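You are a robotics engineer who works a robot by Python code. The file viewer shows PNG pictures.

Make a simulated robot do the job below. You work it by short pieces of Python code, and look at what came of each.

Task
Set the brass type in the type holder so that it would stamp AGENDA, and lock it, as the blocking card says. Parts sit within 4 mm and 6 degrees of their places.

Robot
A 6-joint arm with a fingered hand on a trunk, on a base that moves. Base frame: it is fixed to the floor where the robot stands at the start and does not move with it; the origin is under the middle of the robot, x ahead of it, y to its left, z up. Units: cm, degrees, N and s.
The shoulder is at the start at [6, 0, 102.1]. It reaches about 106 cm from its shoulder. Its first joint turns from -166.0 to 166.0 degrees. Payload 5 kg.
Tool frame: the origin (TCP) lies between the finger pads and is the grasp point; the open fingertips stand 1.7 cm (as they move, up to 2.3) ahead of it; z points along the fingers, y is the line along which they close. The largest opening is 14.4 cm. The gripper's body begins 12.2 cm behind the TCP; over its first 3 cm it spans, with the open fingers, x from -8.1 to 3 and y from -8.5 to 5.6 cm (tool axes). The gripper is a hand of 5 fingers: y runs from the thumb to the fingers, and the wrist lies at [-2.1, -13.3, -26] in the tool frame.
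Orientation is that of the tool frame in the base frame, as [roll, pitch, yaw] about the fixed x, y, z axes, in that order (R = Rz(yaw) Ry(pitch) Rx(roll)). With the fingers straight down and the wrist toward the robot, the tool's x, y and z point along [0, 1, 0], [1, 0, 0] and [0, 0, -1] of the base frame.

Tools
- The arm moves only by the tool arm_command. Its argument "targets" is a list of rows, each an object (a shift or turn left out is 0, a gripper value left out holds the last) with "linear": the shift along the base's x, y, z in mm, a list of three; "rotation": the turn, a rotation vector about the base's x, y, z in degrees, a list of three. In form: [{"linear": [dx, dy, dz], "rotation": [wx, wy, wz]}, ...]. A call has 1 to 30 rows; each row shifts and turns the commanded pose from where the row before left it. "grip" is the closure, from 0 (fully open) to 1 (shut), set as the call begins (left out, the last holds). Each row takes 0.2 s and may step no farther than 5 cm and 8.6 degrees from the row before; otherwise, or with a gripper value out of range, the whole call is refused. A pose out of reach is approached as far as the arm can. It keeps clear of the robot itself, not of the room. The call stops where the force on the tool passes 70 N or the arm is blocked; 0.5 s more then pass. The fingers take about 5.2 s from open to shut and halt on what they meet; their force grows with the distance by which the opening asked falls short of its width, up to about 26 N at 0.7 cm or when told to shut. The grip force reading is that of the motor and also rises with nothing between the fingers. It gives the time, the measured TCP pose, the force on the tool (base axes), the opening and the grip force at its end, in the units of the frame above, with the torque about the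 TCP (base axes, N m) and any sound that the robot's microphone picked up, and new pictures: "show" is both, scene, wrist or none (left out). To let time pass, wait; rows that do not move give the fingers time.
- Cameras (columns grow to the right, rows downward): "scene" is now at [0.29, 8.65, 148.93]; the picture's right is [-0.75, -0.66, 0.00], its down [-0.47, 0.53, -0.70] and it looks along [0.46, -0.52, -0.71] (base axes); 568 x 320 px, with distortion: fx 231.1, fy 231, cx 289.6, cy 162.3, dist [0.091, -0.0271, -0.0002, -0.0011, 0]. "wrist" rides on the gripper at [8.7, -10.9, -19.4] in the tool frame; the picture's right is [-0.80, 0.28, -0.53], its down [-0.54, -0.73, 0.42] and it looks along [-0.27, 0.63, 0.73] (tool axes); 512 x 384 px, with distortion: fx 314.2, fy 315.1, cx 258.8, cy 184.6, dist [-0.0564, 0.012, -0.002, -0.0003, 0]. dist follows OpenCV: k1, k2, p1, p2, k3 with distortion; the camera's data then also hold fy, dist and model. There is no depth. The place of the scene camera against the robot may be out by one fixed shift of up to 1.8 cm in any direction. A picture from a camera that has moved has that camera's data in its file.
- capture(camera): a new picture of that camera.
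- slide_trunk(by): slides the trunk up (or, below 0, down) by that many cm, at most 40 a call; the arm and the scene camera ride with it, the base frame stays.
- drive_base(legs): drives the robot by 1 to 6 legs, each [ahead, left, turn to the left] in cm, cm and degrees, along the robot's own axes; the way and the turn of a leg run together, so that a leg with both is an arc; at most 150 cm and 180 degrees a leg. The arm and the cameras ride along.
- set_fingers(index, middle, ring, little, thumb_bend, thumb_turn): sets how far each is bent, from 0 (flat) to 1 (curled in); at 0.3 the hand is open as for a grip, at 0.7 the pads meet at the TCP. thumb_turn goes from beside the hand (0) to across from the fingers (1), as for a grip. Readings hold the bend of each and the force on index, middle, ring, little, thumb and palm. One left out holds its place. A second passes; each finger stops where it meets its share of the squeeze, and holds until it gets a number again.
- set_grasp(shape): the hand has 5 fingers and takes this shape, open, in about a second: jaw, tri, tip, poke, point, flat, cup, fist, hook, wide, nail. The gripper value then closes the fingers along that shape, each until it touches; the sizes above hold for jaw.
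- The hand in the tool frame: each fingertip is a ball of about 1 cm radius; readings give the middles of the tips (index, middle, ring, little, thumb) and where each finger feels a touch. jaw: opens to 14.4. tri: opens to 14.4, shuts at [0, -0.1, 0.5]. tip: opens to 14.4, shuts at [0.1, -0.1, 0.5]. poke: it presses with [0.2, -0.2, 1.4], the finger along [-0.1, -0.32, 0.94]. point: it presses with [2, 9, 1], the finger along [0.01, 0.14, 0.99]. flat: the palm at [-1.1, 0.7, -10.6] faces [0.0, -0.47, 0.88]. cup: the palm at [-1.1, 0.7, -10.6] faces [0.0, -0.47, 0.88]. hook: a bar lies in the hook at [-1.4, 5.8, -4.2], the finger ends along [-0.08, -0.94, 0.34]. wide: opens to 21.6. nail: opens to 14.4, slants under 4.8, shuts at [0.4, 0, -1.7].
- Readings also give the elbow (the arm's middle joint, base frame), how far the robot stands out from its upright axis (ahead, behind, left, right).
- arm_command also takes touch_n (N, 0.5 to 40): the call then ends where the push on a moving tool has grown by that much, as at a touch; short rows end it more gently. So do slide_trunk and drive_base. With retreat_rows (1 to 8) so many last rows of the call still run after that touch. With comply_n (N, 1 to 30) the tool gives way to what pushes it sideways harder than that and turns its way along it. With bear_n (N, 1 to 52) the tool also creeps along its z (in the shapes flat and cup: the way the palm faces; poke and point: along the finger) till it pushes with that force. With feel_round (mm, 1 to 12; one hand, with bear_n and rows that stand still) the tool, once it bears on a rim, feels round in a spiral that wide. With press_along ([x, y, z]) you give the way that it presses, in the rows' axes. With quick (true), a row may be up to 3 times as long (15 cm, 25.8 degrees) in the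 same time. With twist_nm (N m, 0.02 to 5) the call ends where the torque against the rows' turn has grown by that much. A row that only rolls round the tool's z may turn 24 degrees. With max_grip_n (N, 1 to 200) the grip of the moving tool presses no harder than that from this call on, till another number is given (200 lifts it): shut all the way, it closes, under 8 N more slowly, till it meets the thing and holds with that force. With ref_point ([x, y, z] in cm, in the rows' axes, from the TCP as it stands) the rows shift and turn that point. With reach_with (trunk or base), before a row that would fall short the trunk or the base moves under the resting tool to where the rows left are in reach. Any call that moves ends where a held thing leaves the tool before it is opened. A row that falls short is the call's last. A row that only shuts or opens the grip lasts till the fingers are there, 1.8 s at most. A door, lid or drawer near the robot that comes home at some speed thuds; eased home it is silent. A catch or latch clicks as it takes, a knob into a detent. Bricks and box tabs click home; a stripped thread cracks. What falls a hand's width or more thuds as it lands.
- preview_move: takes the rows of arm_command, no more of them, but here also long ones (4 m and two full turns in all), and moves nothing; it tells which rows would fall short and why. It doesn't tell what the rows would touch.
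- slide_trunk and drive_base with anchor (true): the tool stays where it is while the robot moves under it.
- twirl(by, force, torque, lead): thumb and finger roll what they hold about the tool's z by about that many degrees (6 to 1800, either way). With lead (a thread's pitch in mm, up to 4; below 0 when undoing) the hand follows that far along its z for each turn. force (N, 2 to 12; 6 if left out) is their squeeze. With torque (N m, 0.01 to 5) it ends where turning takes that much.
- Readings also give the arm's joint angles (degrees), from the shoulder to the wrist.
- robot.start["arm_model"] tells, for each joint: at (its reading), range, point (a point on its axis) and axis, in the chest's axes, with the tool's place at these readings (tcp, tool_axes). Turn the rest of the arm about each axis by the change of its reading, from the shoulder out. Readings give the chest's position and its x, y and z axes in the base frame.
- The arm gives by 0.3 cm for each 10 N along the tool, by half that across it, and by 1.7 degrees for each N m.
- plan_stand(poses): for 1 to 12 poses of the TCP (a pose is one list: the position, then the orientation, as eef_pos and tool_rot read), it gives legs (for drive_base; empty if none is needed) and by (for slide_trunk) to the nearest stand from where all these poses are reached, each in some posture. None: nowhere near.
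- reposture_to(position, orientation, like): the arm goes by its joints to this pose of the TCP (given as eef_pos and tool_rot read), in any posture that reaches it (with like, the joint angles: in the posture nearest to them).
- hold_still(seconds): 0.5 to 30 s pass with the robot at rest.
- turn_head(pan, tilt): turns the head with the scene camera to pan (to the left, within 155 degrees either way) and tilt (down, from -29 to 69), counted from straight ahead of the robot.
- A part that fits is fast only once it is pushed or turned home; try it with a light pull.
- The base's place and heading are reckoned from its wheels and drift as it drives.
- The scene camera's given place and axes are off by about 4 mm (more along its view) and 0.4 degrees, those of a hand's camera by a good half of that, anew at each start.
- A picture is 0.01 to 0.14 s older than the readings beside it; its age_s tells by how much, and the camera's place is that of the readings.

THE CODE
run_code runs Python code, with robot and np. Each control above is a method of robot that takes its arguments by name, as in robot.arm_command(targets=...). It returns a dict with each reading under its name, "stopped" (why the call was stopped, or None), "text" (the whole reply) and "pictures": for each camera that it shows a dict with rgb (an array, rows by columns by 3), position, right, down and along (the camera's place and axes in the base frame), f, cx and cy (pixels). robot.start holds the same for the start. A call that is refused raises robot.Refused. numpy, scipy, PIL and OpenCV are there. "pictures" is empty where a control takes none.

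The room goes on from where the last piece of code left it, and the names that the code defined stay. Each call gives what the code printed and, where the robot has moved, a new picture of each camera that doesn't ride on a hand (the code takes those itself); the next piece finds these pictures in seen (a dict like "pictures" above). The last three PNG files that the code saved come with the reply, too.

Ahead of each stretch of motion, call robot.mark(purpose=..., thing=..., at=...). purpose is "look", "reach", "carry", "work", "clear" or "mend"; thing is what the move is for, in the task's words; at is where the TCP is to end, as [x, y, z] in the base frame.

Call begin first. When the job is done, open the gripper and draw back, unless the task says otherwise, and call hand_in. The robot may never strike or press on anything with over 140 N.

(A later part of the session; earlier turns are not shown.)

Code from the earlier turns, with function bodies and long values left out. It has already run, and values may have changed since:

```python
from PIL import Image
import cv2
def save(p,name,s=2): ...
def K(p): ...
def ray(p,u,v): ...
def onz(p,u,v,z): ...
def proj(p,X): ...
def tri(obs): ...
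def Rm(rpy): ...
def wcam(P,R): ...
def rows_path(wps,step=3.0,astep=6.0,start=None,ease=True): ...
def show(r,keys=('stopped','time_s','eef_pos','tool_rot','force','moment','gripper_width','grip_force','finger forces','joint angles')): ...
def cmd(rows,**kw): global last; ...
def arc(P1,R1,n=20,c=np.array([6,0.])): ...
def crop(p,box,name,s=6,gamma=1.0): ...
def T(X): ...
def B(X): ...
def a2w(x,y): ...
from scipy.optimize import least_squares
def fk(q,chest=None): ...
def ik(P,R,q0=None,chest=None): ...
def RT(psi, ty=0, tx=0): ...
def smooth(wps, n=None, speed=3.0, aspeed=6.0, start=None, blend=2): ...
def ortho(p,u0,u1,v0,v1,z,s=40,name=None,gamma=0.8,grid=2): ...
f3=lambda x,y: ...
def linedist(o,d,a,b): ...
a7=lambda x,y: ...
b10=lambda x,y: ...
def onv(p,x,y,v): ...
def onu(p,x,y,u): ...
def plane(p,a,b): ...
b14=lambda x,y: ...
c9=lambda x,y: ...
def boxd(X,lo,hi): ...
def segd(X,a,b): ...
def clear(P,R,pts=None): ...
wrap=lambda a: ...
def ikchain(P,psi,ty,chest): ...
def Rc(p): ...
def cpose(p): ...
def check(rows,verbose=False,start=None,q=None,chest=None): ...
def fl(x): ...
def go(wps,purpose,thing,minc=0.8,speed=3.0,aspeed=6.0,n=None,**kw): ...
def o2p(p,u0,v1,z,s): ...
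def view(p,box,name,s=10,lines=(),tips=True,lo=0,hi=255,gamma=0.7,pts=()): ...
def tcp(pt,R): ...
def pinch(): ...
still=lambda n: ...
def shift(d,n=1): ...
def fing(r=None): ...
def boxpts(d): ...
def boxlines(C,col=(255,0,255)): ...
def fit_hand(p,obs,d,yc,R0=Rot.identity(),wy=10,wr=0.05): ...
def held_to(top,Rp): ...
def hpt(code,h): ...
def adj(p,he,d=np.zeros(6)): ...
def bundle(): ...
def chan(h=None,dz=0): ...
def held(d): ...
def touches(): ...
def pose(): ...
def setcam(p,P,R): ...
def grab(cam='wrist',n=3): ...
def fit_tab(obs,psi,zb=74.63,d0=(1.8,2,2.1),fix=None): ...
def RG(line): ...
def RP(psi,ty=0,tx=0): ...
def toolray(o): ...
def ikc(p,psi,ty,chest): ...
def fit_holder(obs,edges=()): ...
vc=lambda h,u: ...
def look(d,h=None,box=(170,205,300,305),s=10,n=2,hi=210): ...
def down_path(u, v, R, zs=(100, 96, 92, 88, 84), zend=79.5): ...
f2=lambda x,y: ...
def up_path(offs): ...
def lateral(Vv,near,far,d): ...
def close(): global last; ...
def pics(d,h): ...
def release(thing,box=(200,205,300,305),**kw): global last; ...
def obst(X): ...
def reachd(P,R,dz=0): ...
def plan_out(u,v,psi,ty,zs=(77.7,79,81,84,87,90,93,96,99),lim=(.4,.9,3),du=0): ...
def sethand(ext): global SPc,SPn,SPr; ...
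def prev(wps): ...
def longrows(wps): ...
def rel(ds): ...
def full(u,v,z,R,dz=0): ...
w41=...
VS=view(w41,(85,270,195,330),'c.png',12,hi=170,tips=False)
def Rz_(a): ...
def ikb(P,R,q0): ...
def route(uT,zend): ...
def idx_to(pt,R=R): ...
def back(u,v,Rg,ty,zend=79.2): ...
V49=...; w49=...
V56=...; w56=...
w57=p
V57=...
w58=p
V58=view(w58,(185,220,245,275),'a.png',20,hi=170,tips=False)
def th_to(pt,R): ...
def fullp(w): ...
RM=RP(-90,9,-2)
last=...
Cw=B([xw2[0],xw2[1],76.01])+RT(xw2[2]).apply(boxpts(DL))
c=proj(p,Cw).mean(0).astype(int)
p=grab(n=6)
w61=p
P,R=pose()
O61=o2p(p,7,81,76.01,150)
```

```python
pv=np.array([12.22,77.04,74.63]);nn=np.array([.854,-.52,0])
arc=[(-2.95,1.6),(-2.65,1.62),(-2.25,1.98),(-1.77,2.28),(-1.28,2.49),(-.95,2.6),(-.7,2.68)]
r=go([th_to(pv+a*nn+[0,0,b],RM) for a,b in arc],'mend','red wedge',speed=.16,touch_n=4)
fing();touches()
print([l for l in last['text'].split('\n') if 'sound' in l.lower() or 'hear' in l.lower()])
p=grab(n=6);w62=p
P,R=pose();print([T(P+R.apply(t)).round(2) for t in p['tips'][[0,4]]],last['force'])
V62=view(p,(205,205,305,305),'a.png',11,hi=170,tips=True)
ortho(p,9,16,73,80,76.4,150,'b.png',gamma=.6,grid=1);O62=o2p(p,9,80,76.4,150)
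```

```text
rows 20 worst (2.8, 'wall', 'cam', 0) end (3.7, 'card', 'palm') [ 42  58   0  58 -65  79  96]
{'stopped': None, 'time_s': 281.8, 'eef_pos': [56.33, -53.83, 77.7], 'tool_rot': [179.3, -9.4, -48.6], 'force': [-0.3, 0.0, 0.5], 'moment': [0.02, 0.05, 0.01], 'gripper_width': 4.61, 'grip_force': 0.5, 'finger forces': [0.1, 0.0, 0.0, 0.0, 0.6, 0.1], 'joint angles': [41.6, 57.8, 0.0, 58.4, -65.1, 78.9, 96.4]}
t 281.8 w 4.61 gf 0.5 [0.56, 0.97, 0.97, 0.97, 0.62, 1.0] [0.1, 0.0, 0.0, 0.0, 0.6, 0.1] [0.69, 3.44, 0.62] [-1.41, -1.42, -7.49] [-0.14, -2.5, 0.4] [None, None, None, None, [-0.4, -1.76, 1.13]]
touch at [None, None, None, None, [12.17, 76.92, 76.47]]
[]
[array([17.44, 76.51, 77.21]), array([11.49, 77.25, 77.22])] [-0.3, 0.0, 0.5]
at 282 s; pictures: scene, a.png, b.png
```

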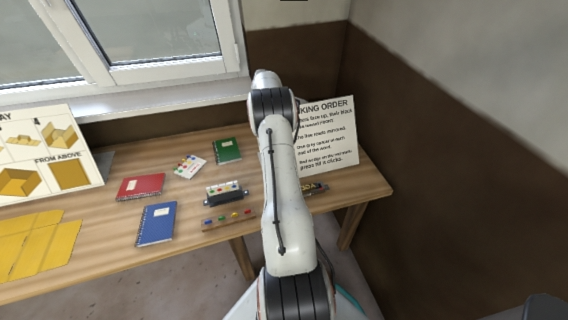

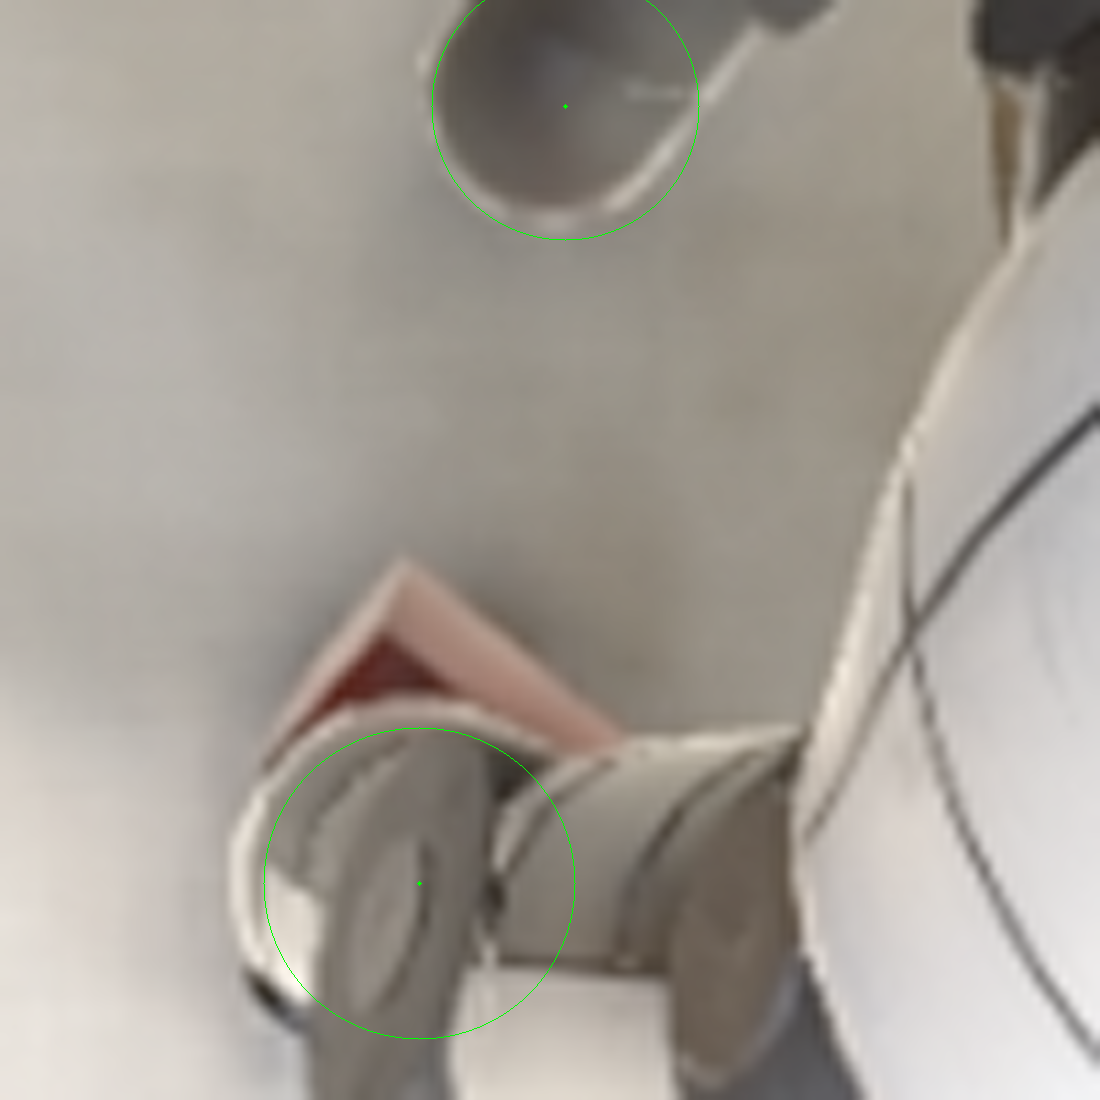

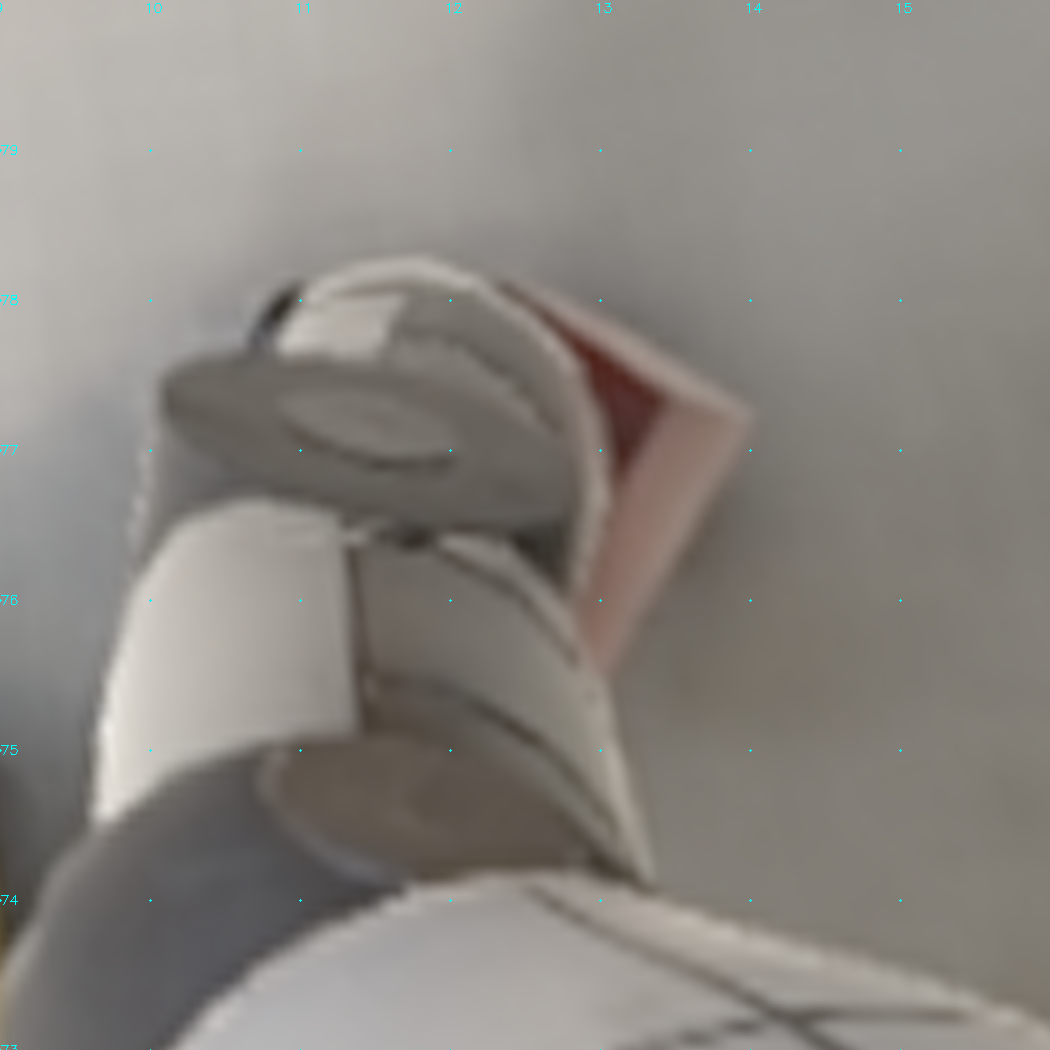

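```python
robot.mark(purpose='mend',thing='red wedge',at=fl(pose()[0]+B(.75*nn+[0,0,.25])))
cmd(rel([.11*nn+[0,0,dz] for dz in(.06,.055,.045,.035,.025,.02,.02)]),touch_n=4)
fing();touches()
p=grab(n=6);w63=p
P,R=pose();print([T(P+R.apply(t)).round(2) for t in p['tips'][[0,4]]],last['force'])
V63=view(p,(205,215,295,305),'a.png',12,hi=170,tips=True)
ortho(p,9,16,73,80,76.4,150,'b.png',gamma=.6,grid=1);O63=o2p(p,9,80,76.4,150)
```

```text
{'stopped': "stopped in row 7: the force on the tool changed by as much as was asked; the commanded pose now lies on the row's line, as far along as the tool got", 'time_s': 284.3, 'eef_pos': [55.8, -54.12, 77.98], 'tool_rot': [179.3, -9.4, -48.6], 'force': [-0.4, 0.8, 0.3], 'moment': [0.0, 0.01, -0.03], 'gripper_width': 5.32, 'grip_force': 0.1, 'finger forces': [0.0, 0.0, 0.0, 0.0, 0.1, 0.0], 'joint angles': [42.1, 57.2, 0.0, 59.1, -65.0, 78.4, 96.2]}
t 284.3 w 5.32 gf 0.1 [0.56, 0.97, 0.97, 0.97, 0.6, 1.0] [0.0, 0.0, 0.0, 0.0, 0.1, 0.0] [0.69, 3.44, 0.62] [-1.41, -1.42, -7.49] [-0.14, -3.17, 0.47] None
touch at []
[array([18.  , 76.22, 77.59]), array([11.4 , 77.14, 77.52])] [-0.4, 0.8, 0.3]
at 286 s; pictures: scene, a.png, b.png
```

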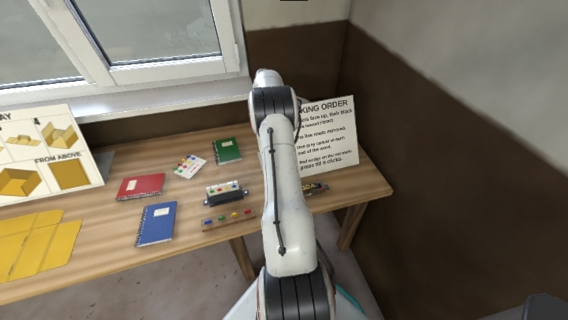

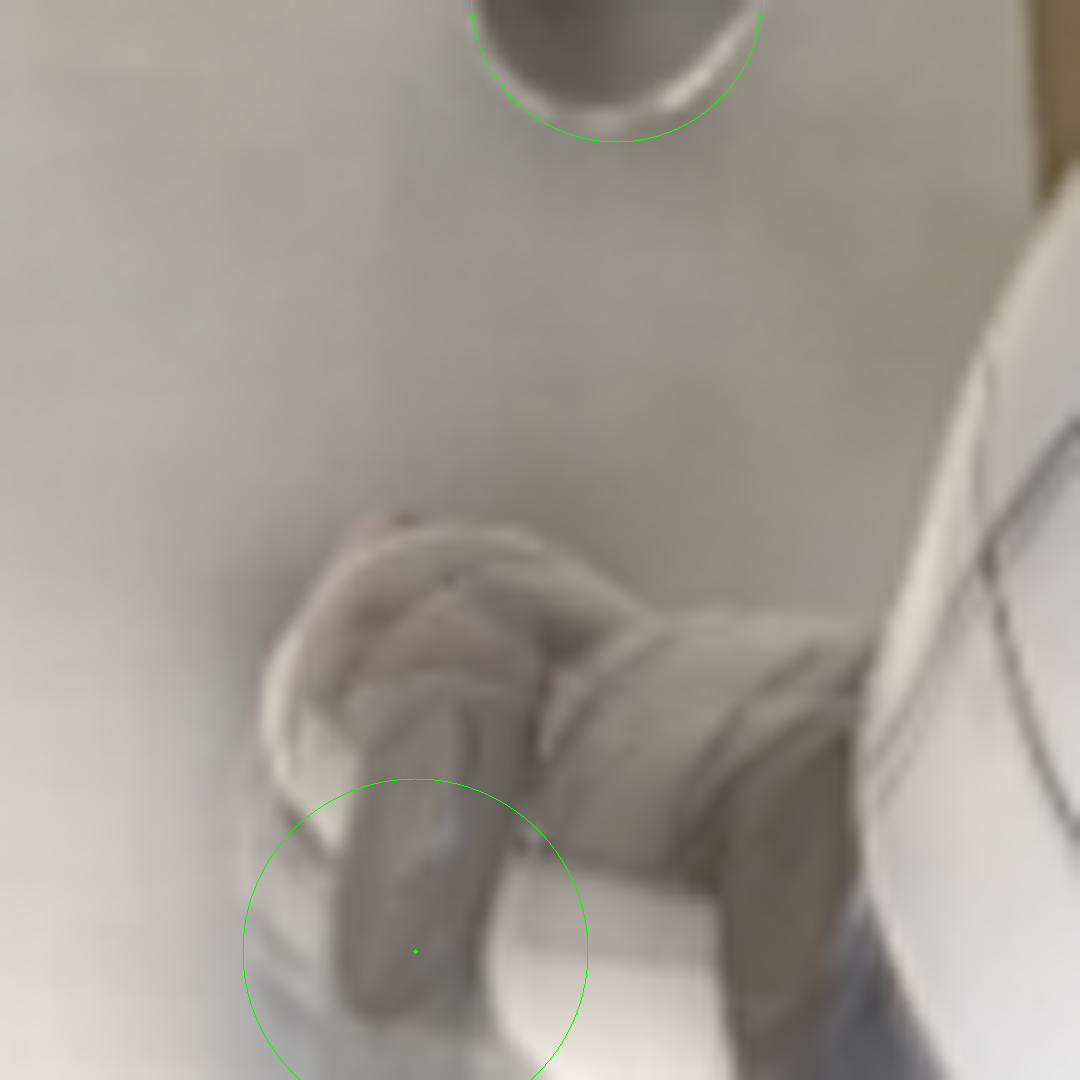

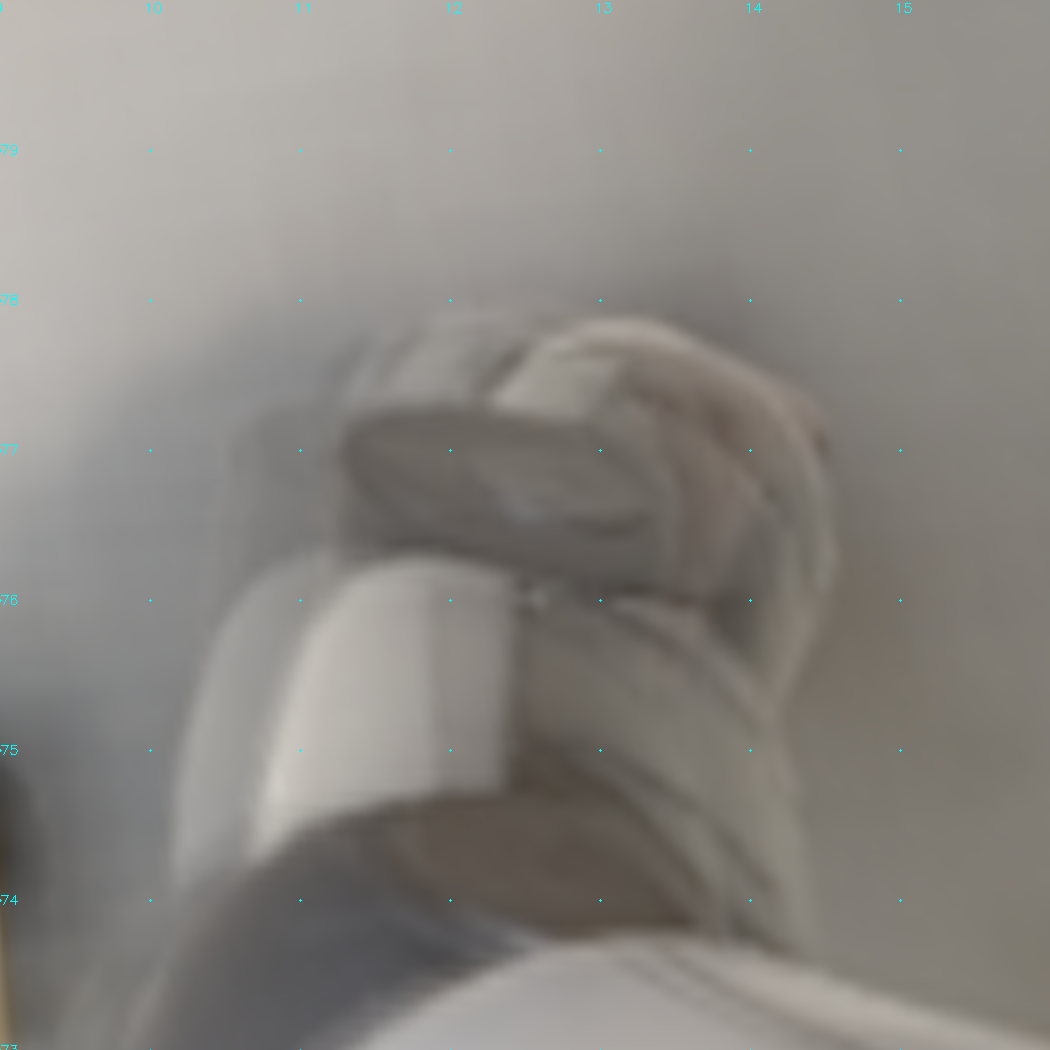

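```python
last=robot.hold_still(seconds=0.5);fing();touches()
p=grab(n=1);w64=p
P,R=pose();print([T(P+R.apply(t)).round(2) for t in p['tips'][[0,4]]],last['force'])
V64=view(p,(205,215,295,305),'a.png',12,hi=170,tips=True)
view(p,(120,150,340,370),'b.png',5,hi=200,tips=True)
print(last['text'][:700])
```

```text
t 286.9 w 5.21 gf 0.4 [0.56, 0.97, 0.97, 0.97, 0.62, 1.0] [0.1, 0.0, 0.0, 0.0, 0.4, 0.0] [0.69, 3.44, 0.62] [-1.41, -1.42, -7.49] [-0.28, -3.11, 0.44] [None, None, None, None, [-0.54, -2.29, 1.22]]
touch at [None, None, None, None, [12.23, 76.46, 76.51]]
[array([18.05, 76.03, 77.37]), array([11.47, 76.8 , 77.32])] [0.0, 0.0, 0.6]
time_s: 286.9
eef_pos: [55.6, -54.17, 77.88]
tool_rot: [179.3, -9.4, -48.6]
force: [0.0, 0.0, 0.6]
mean force: [-0.05, 0.21, 0.95]
moment: [0.01, -0.01, -0.01]
gripper_width: 5.21
grip_force: 0.4
shape: fingers
bend: [0.56, 0.97, 0.97, 0.97, 0.62, 1.0]
finger forces: [0.1, 0.0, 0.0, 0.0, 0.4, 0.0]
fingertips: [[0.69, 3.44, 0.62], [-1.41, -1.42, -7.49], [-3.56, -1.75, -8.23], [-4.98, -1.7, -8.9], [-0.28, -3.11, 0.44]]
touch: [-, -, -, -, [-0.54, -2.29, 1.22]]
joint angles: [42.1, 57.1, 0.0, 59.5, -65.0, 78.1, 96.5]
elbow: [33.17, -14.32, 117.73]
trunk travel left (down, up): [-43.0, 16.0]
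robot x, y, heading: [3.68, 6.65, -0.1]
stands out: [67.0, 31.9, 31.9, 67.0]
chest position: [3.61, 6.98,
at 288 s; pictures: scene, a.png, b.png
```

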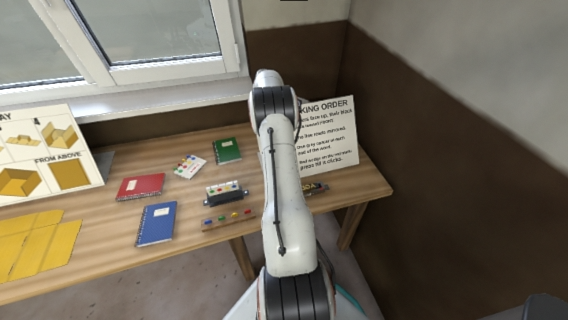

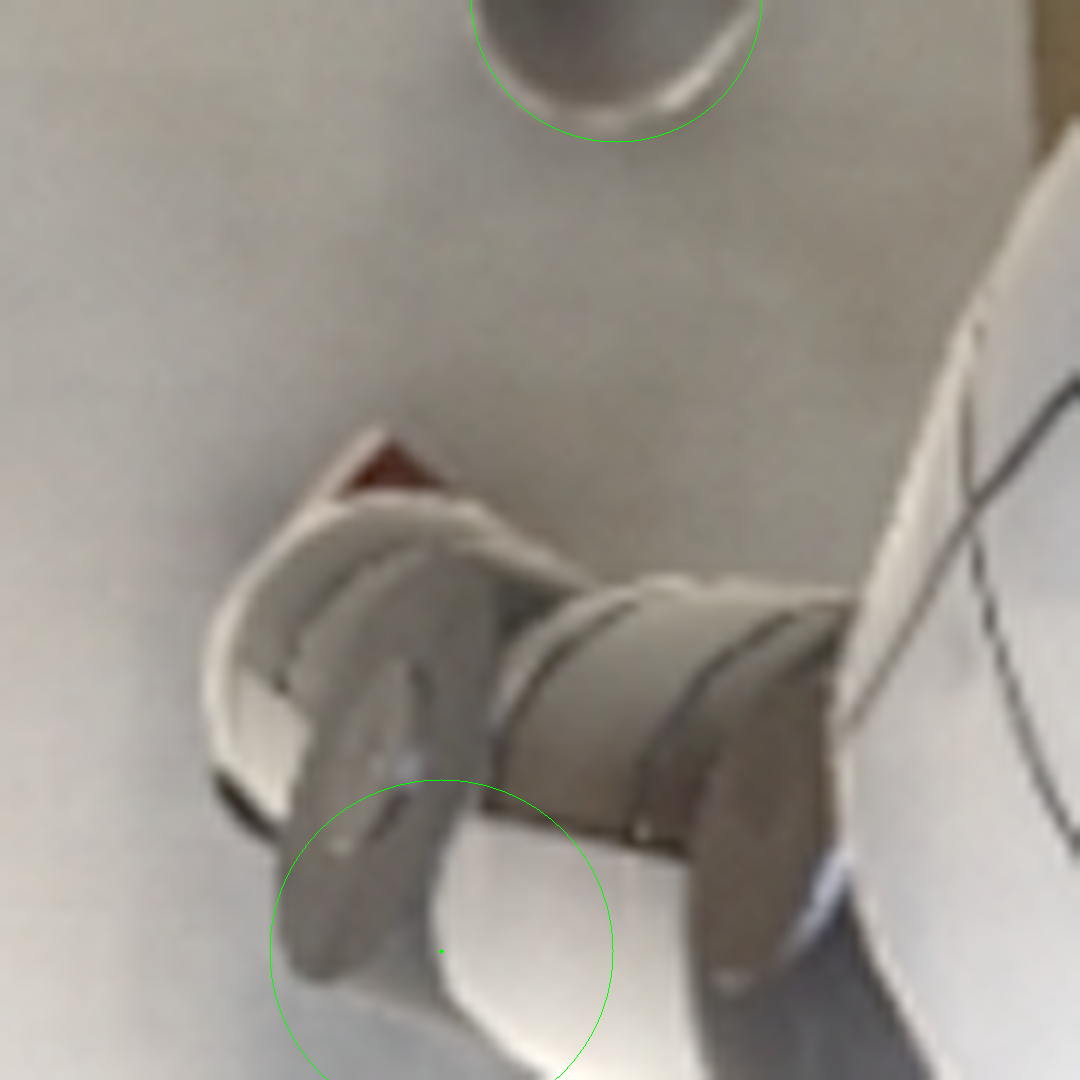

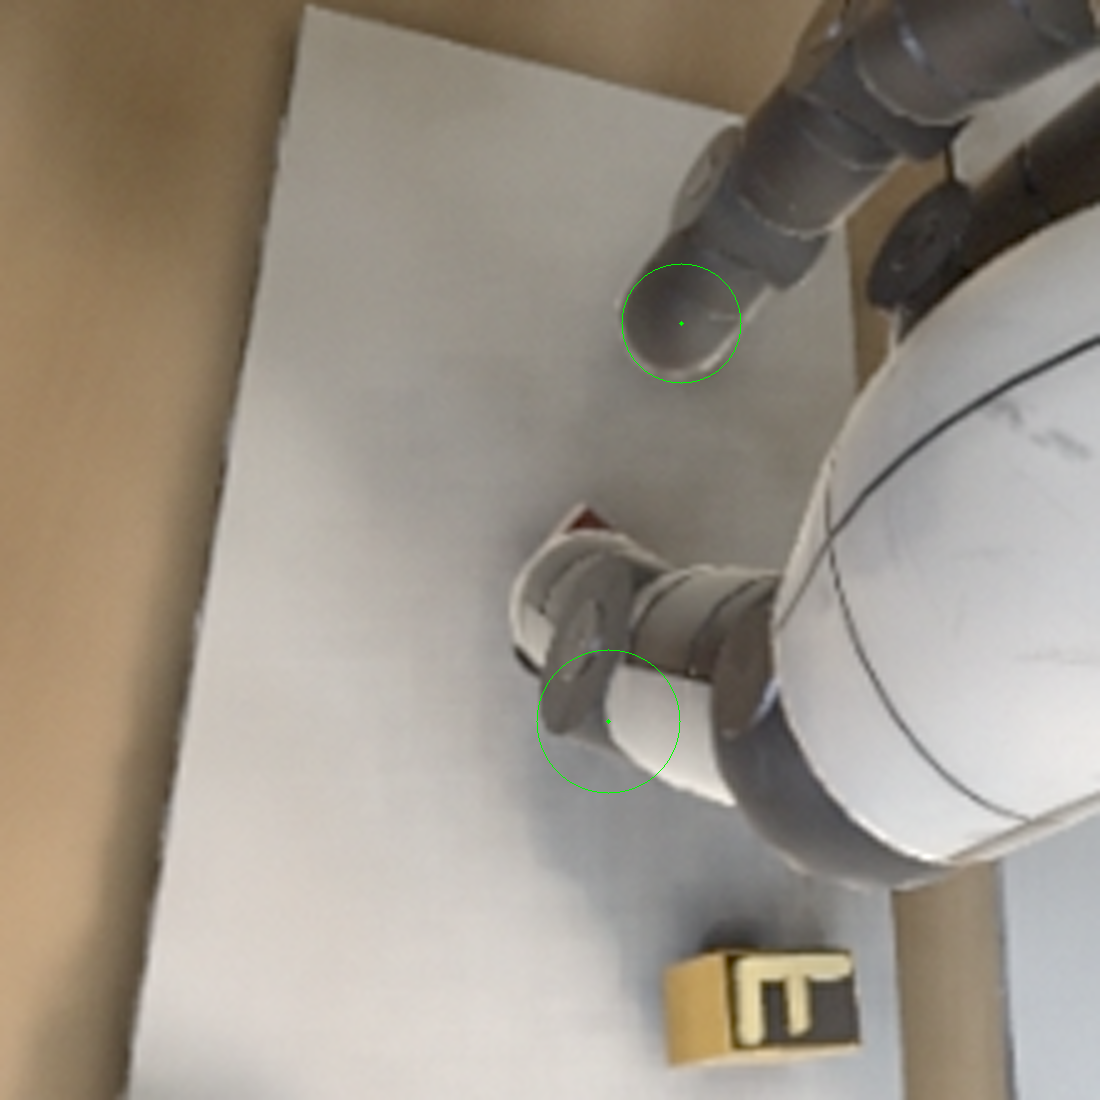

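```python
ims=[]
for i in range(6):
    r_=robot.capture(camera='wrist');ims.append(r_['pictures']['wrist']['rgb'][230:305,205:285])
    print(r_['text'][:120].replace('\n',' | '))
a=np.vstack([np.hstack(ims[:3]),np.hstack(ims[3:])]).astype(np.float32)
Image.fromarray((255*np.clip(cv2.resize(a,None,fx=5,fy=5,interpolation=cv2.INTER_CUBIC)/180,0,1)**.7).astype(np.uint8)).save('a.png')
```

```text
taken
taken
taken
taken
taken
taken
at 288 s; pictures: a.png
```

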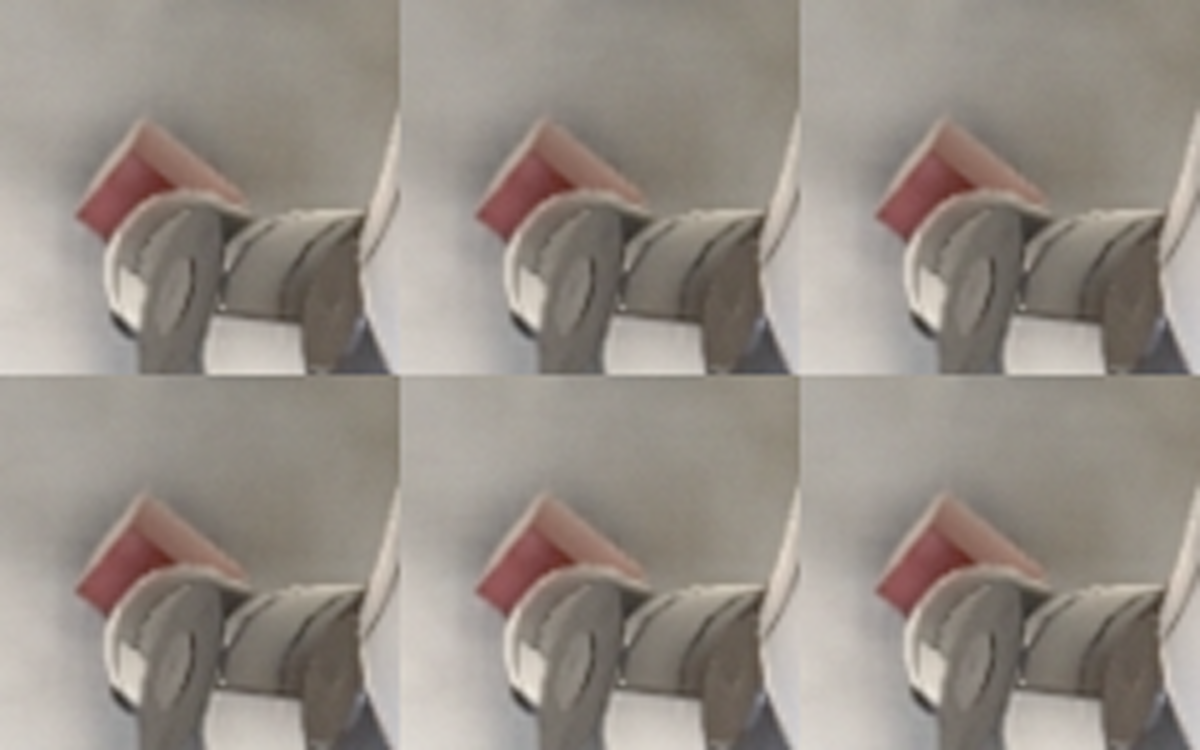

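```python
p=grab(n=6);w65=p
V65=view(p,(210,245,270,300),'a.png',19,hi=170,tips=False)
print({k:v for k,v in r_.items() if k not in('pictures','text')})
```

```text
{'stopped': None, 'taken': ''}
at 288 s; pictures: a.png
```

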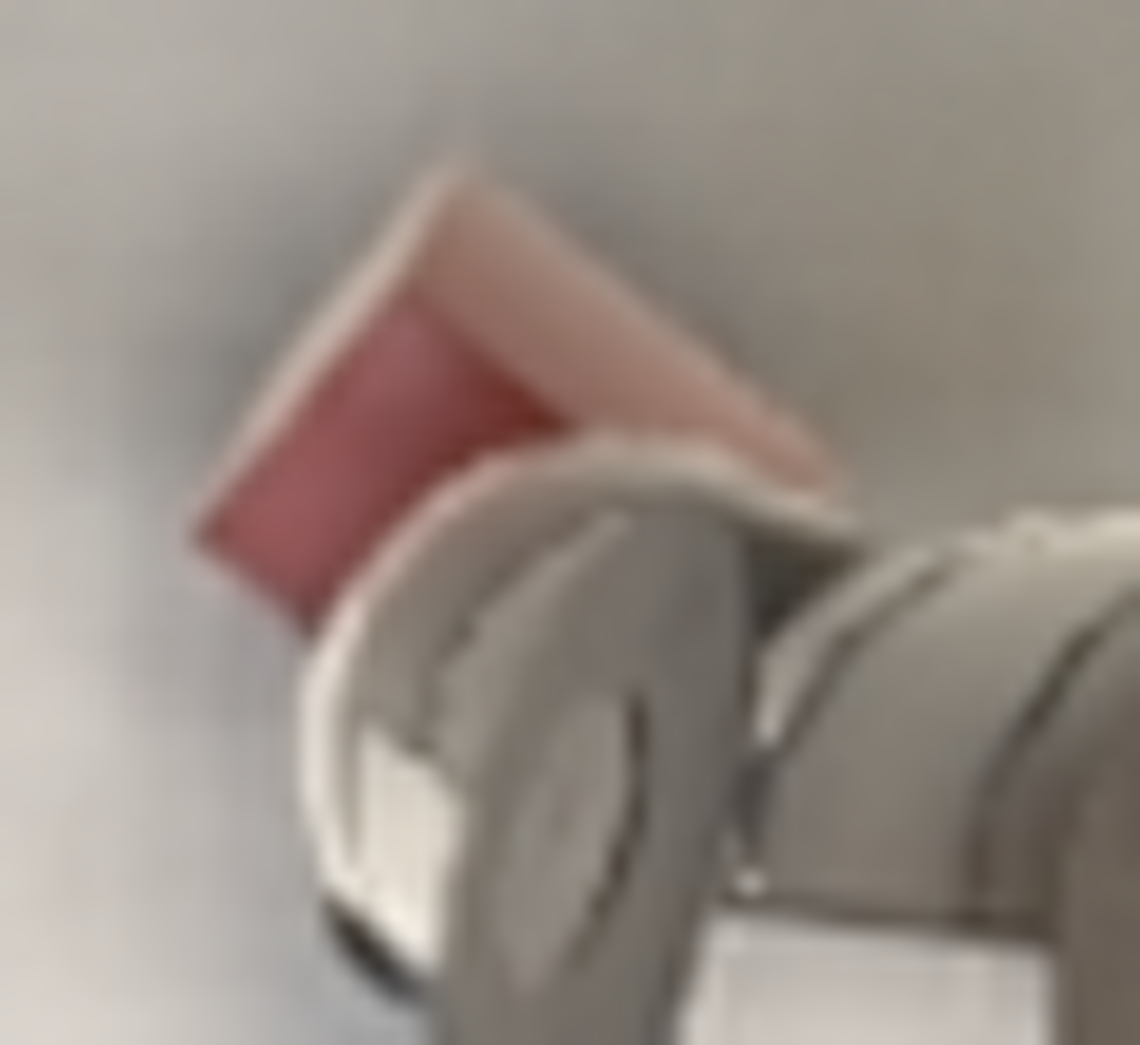

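```python
def wc(x,xb,yb,a):
    n_=np.array([np.cos(np.radians(x[2])),np.sin(np.radians(x[2])),0]);a_=np.array([-n_[1],n_[0],0]);t=np.radians(x[3])
    return np.array([x[0],x[1],74.63])+n_*(xb*np.cos(t)+yb*np.sin(t))+np.array([0,0,-xb*np.sin(t)+yb*np.cos(t)])+a*a_
def fitw(obs):
    f=lambda x:np.concatenate([proj(o[0],B(wc(x,*k)))[0]-o[1:] for k,o in obs])
    s=least_squares(f,[13,76.5,-30,45]);print(s.x.round(2),s.fun.round(1));return s.x
x5=fitw([((-1.78,0,1.03),V65(185,538)),((-1.78,1.37,1.03),V65(405,288)),((0,1.37,1.03),V65(455,150)),((0,1.37,-1.03),V65(835,470))])
x2=fitw([((-1.78,1.37,1.03),V62(385,632)),((0,1.37,1.03),V62(405,552)),((0,1.37,-1.03),V62(630,738))])
P,R=pose()
for t in((-.28,-3.11,.44),(-.4,-2.6,.44),(0,-2.35,.38)):
    b=T(P+R.apply(t))-[x5[0],x5[1],74.63];n_=np.array([np.cos(np.radians(x5[2])),np.sin(np.radians(x5[2])),0]);print(t,(b@n_).round(2),(b@[-n_[1],n_[0],0]).round(2),b[2].round(2),((proj(p,P+R.apply(t))[0]-[210,245]+.5)*19).round())
```

```text
[ 13.75  76.64 -29.25  45.11] [-0.   0.2 -0.4 -0.4  0.2  0.5  0.2 -0.2]
[ 13.01  76.48 -28.91  45.51] [-0.3 -0.2  0.3  0.6 -0.  -0.3]
(-0.28, -3.11, 0.44) -2.07 -0.98 2.69 [604. 937.]
(-0.4, -2.6, 0.44) -1.55 -0.97 2.67 [673. 824.]
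(0, -2.35, 0.38) -1.4 -0.54 2.8 [615. 711.]
at 288 s; pictures: none, as the robot has not moved
```

```python
n_=np.array([np.cos(np.radians(-29.2)),np.sin(np.radians(-29.2)),0]);a_=np.array([-n_[1],n_[0],0])
robot.mark(purpose='mend',thing='red wedge',at=fl(pose()[0]+B(1.1*n_+[0,0,.5])))
cmd(rel([.125*n_+.03*a_+[0,0,dz] for dz in(.08,.075,.07,.065,.06,.05,.04,.03,.03)]),touch_n=10)
fing();touches()
p=grab(n=1);w66=p
P,R=pose();print([T(P+R.apply(t)).round(2) for t in p['tips'][[0,4]]],last['force'])
V66=view(p,(200,235,280,305),'a.png',14,hi=170,tips=True)
```

```text
{'stopped': None, 'time_s': 290.4, 'eef_pos': [54.87, -54.86, 78.68], 'tool_rot': [179.4, -9.4, -48.6], 'force': [0.0, 1.4, 3.7], 'moment': [0.07, -0.05, 0.01], 'gripper_width': 4.49, 'grip_force': 2.0, 'finger forces': [0.0, 0.0, 0.0, 0.1, 3.5, 0.1], 'joint angles': [43.0, 56.3, 0.0, 59.9, -64.7, 77.7, 95.7]}
t 290.4 w 4.49 gf 2.0 [0.56, 0.97, 0.97, 0.97, 0.64, 1.0] [0.0, 0.0, 0.0, 0.1, 3.5, 0.1] [0.69, 3.44, 0.62] [-1.41, -1.42, -7.49] [0.09, -2.4, 0.53] [None, None, None, None, [-0.77, -2.57, 1.7]]
touch at [None, None, None, None, [12.97, 76.17, 76.82]]
[array([19.09, 75.81, 78.18]), array([13.29, 76.76, 78.11])] [0.0, 1.4, 3.7]
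at 291 s; pictures: scene, a.png
```

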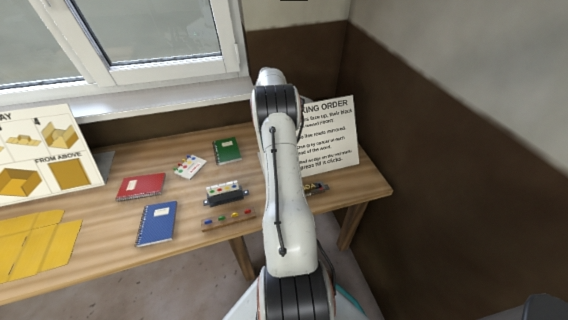

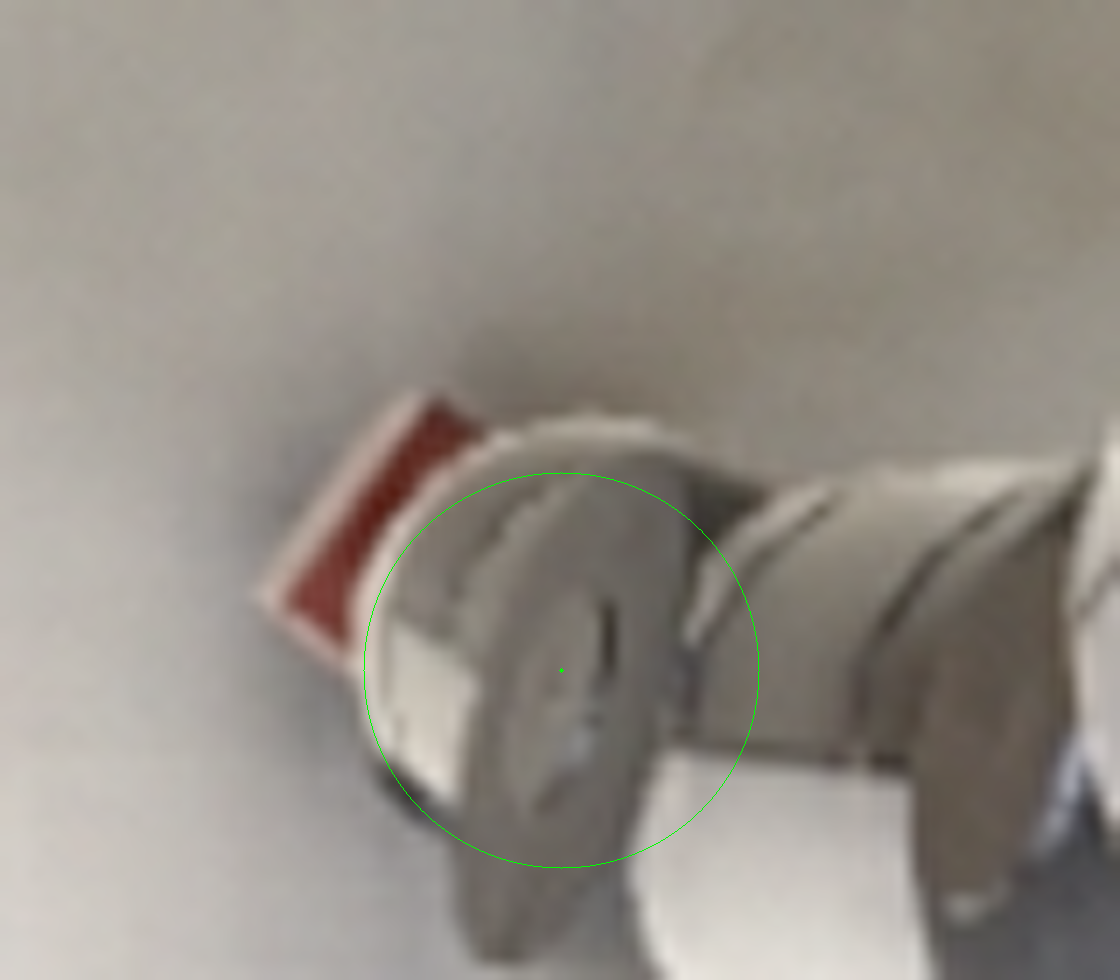

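```python
x6=fitw([((-1.78,0,1.03),V66(278,606)),((-1.78,1.37,1.03),V66(438,392)),((0,0,1.03),V66(252,598))])
p=grab(n=1);view(p,(200,235,280,305),'b.png',10,hi=170,tips=True)
if x6[3]>57:
    robot.mark(purpose='mend',thing='red wedge',at=fl(pose()[0]+[0,0,1.2]))
    cmd(rel([(0.01,0,.08),(0.01,0,.1),(0.01,0,.12),(0,0,.2),(0,0,.3),(0,0,.4)]))
    fing();touches()
    p=grab(n=1);w67=p
    V67=view(p,(190,235,280,315),'a.png',12,hi=170,tips=True)
```

```text
[ 14.07  76.55 -28.4   69.23] [ 0.2 -0.3 -0.3  0.3  0.1  0. ]
{'stopped': None, 'time_s': 292.2, 'eef_pos': [54.92, -54.98, 79.65], 'tool_rot': [179.3, -9.4, -48.5], 'force': [0.0, 0.0, 0.2], 'moment': [0.02, -0.01, 0.05], 'gripper_width': 4.54, 'grip_force': 0.0, 'finger forces': [0.0, 0.1, 0.0, 0.0, 0.1, 0.0], 'joint angles': [43.0, 55.6, 0.0, 59.5, -64.9, 78.7, 94.6]}
t 292.2 w 4.54 gf 0.0 [0.56, 0.97, 0.97, 0.97, 0.62, 1.0] [0.0, 0.1, 0.0, 0.0, 0.1, 0.0] [0.69, 3.44, 0.62] [-1.41, -1.42, -7.49] [-0.04, -2.45, 0.36] None
touch at []
at 292 s; pictures: scene, b.png, a.png
```

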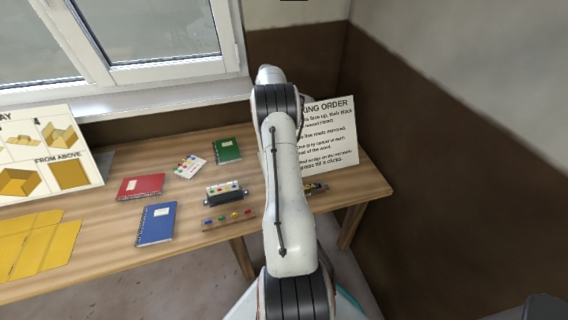

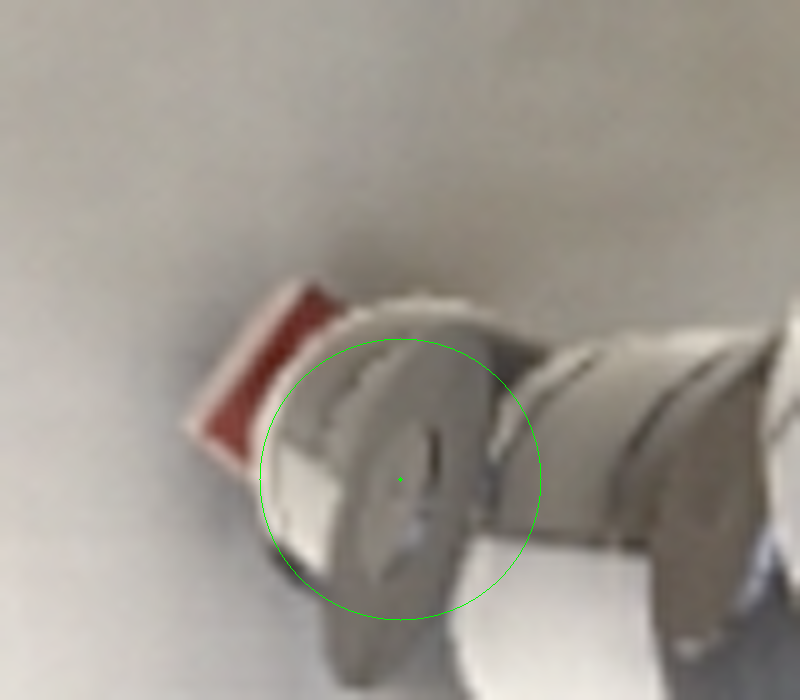

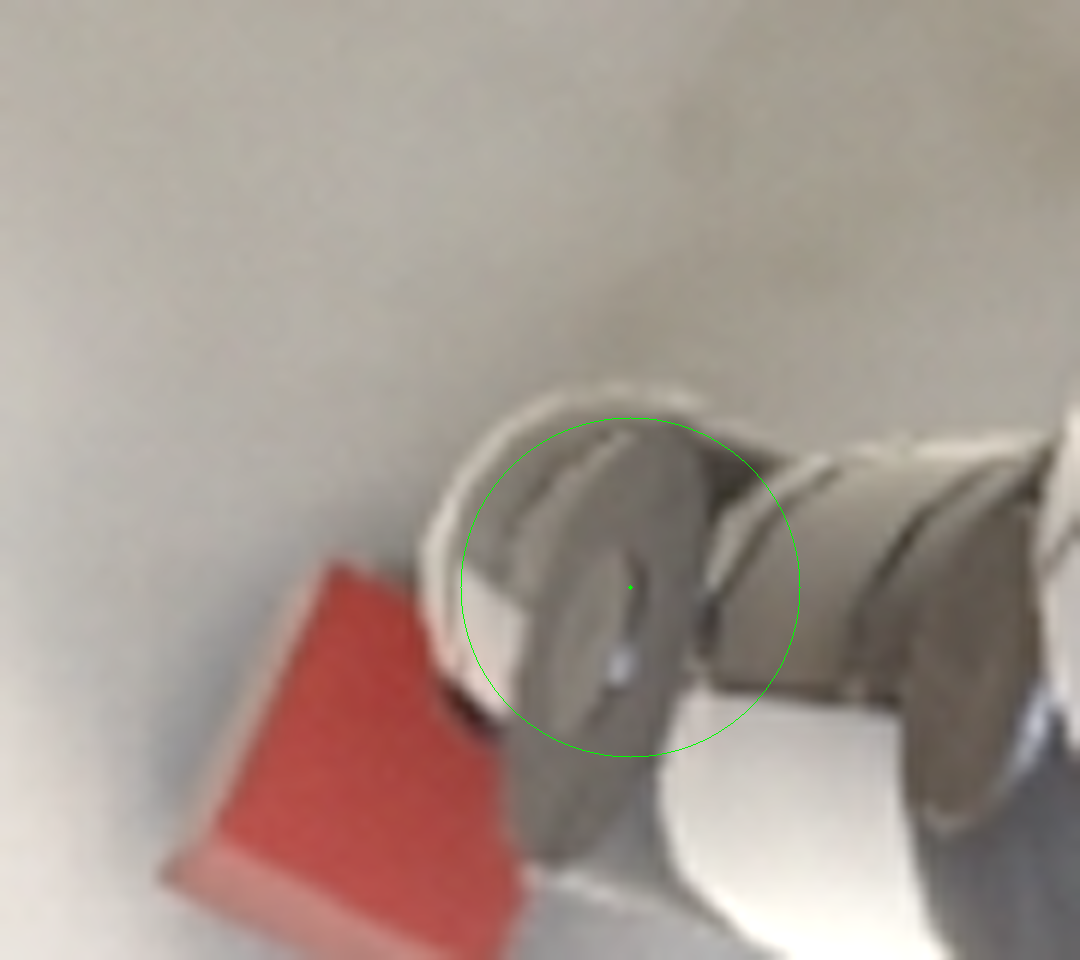

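```python
p=grab(n=6);w68=p
V68=view(p,(195,270,255,330),'a.png',17,hi=170,tips=False)
ortho(p,8,16,73,81,76.01,130,'b.png',gamma=.6,grid=1);O68=o2p(p,8,81,76.01,130)
```

```text
at 292 s; pictures: a.png, b.png
```

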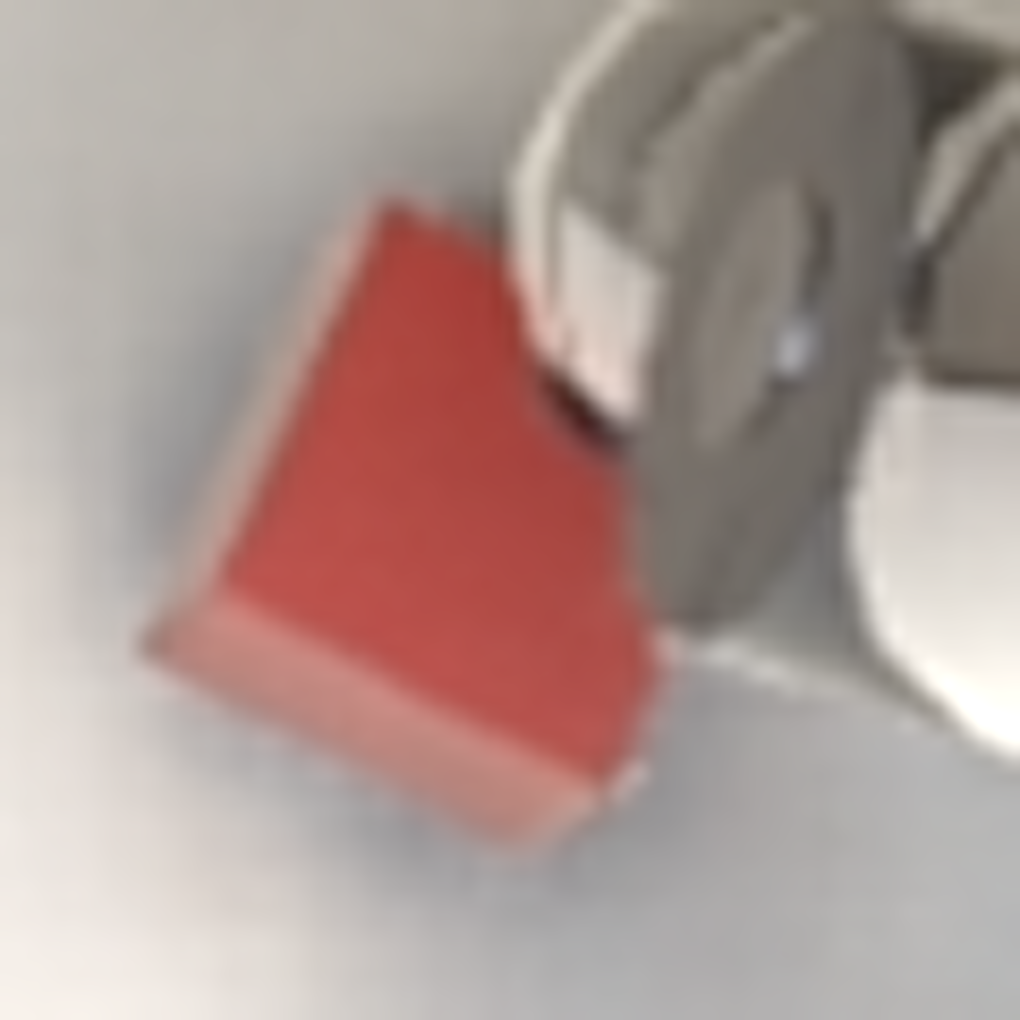

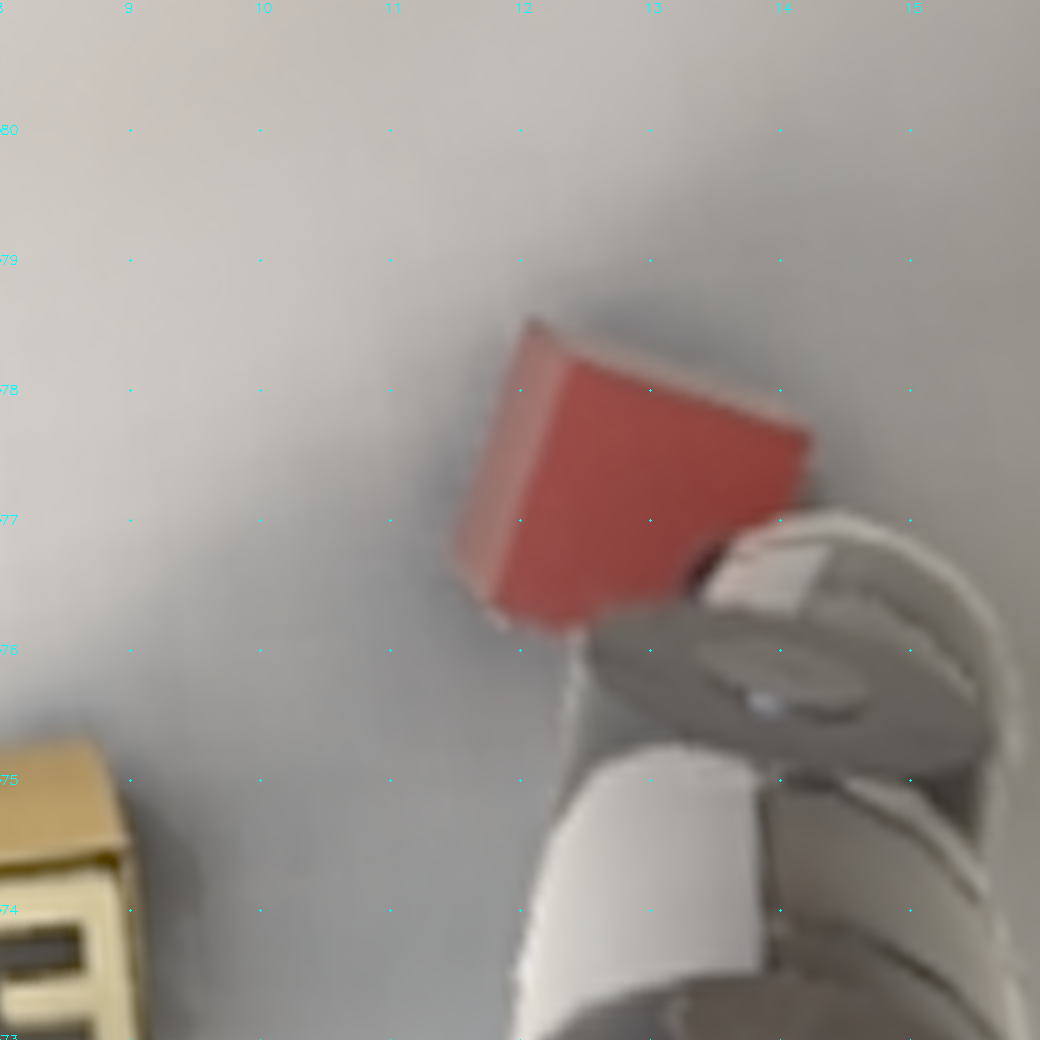

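```python
def lum(p,c,r=22,s=13):
    x,y=int(c[0]),int(c[1]);a=p['rgb'][y-r:y+r,x-r:x+r].astype(np.float32)@np.array([.299,.587,.114],np.float32)
    a=cv2.resize(a,None,fx=s,fy=s,interpolation=cv2.INTER_CUBIC);lo,hi=np.percentile(a,[.5,90]);return (255*np.clip((a-lo)/(hi-lo),0,1)**.7).astype(np.uint8)
L=[lum(w41,VS(380,350)[1:],26,11),lum(w49,V49(380,510)[1:]),lum(w58,V58(560,550)[1:],26,11),lum(w68,V68(450,520)[1:])]
Image.fromarray(np.vstack([np.hstack(L[:2]),np.hstack(L[2:])])).save('a.png')
L=[lum(w56,V56(560,550)[1:]),lum(w57,V57(430,430)[1:]),lum(w61,O61(700,520)[1:]),lum(w65,V65(500,420)[1:])]
Image.fromarray(np.vstack([np.hstack(L[:2]),np.hstack(L[2:])])).save('b.png')
xw3=fit_tab({0:V68(215,588),1:V68(388,190),3:V68(612,795),4:V68(135,650),7:V68(525,860)},-17,d0=(1.8,2.04,1.37),fix=(.1,.1,.1))
```

```text
u,v,psi,w,l,h [ 13.03  76.95 -18.12   2.01   2.08   1.33] rms 0.19
at 292 s; pictures: a.png, b.png
```

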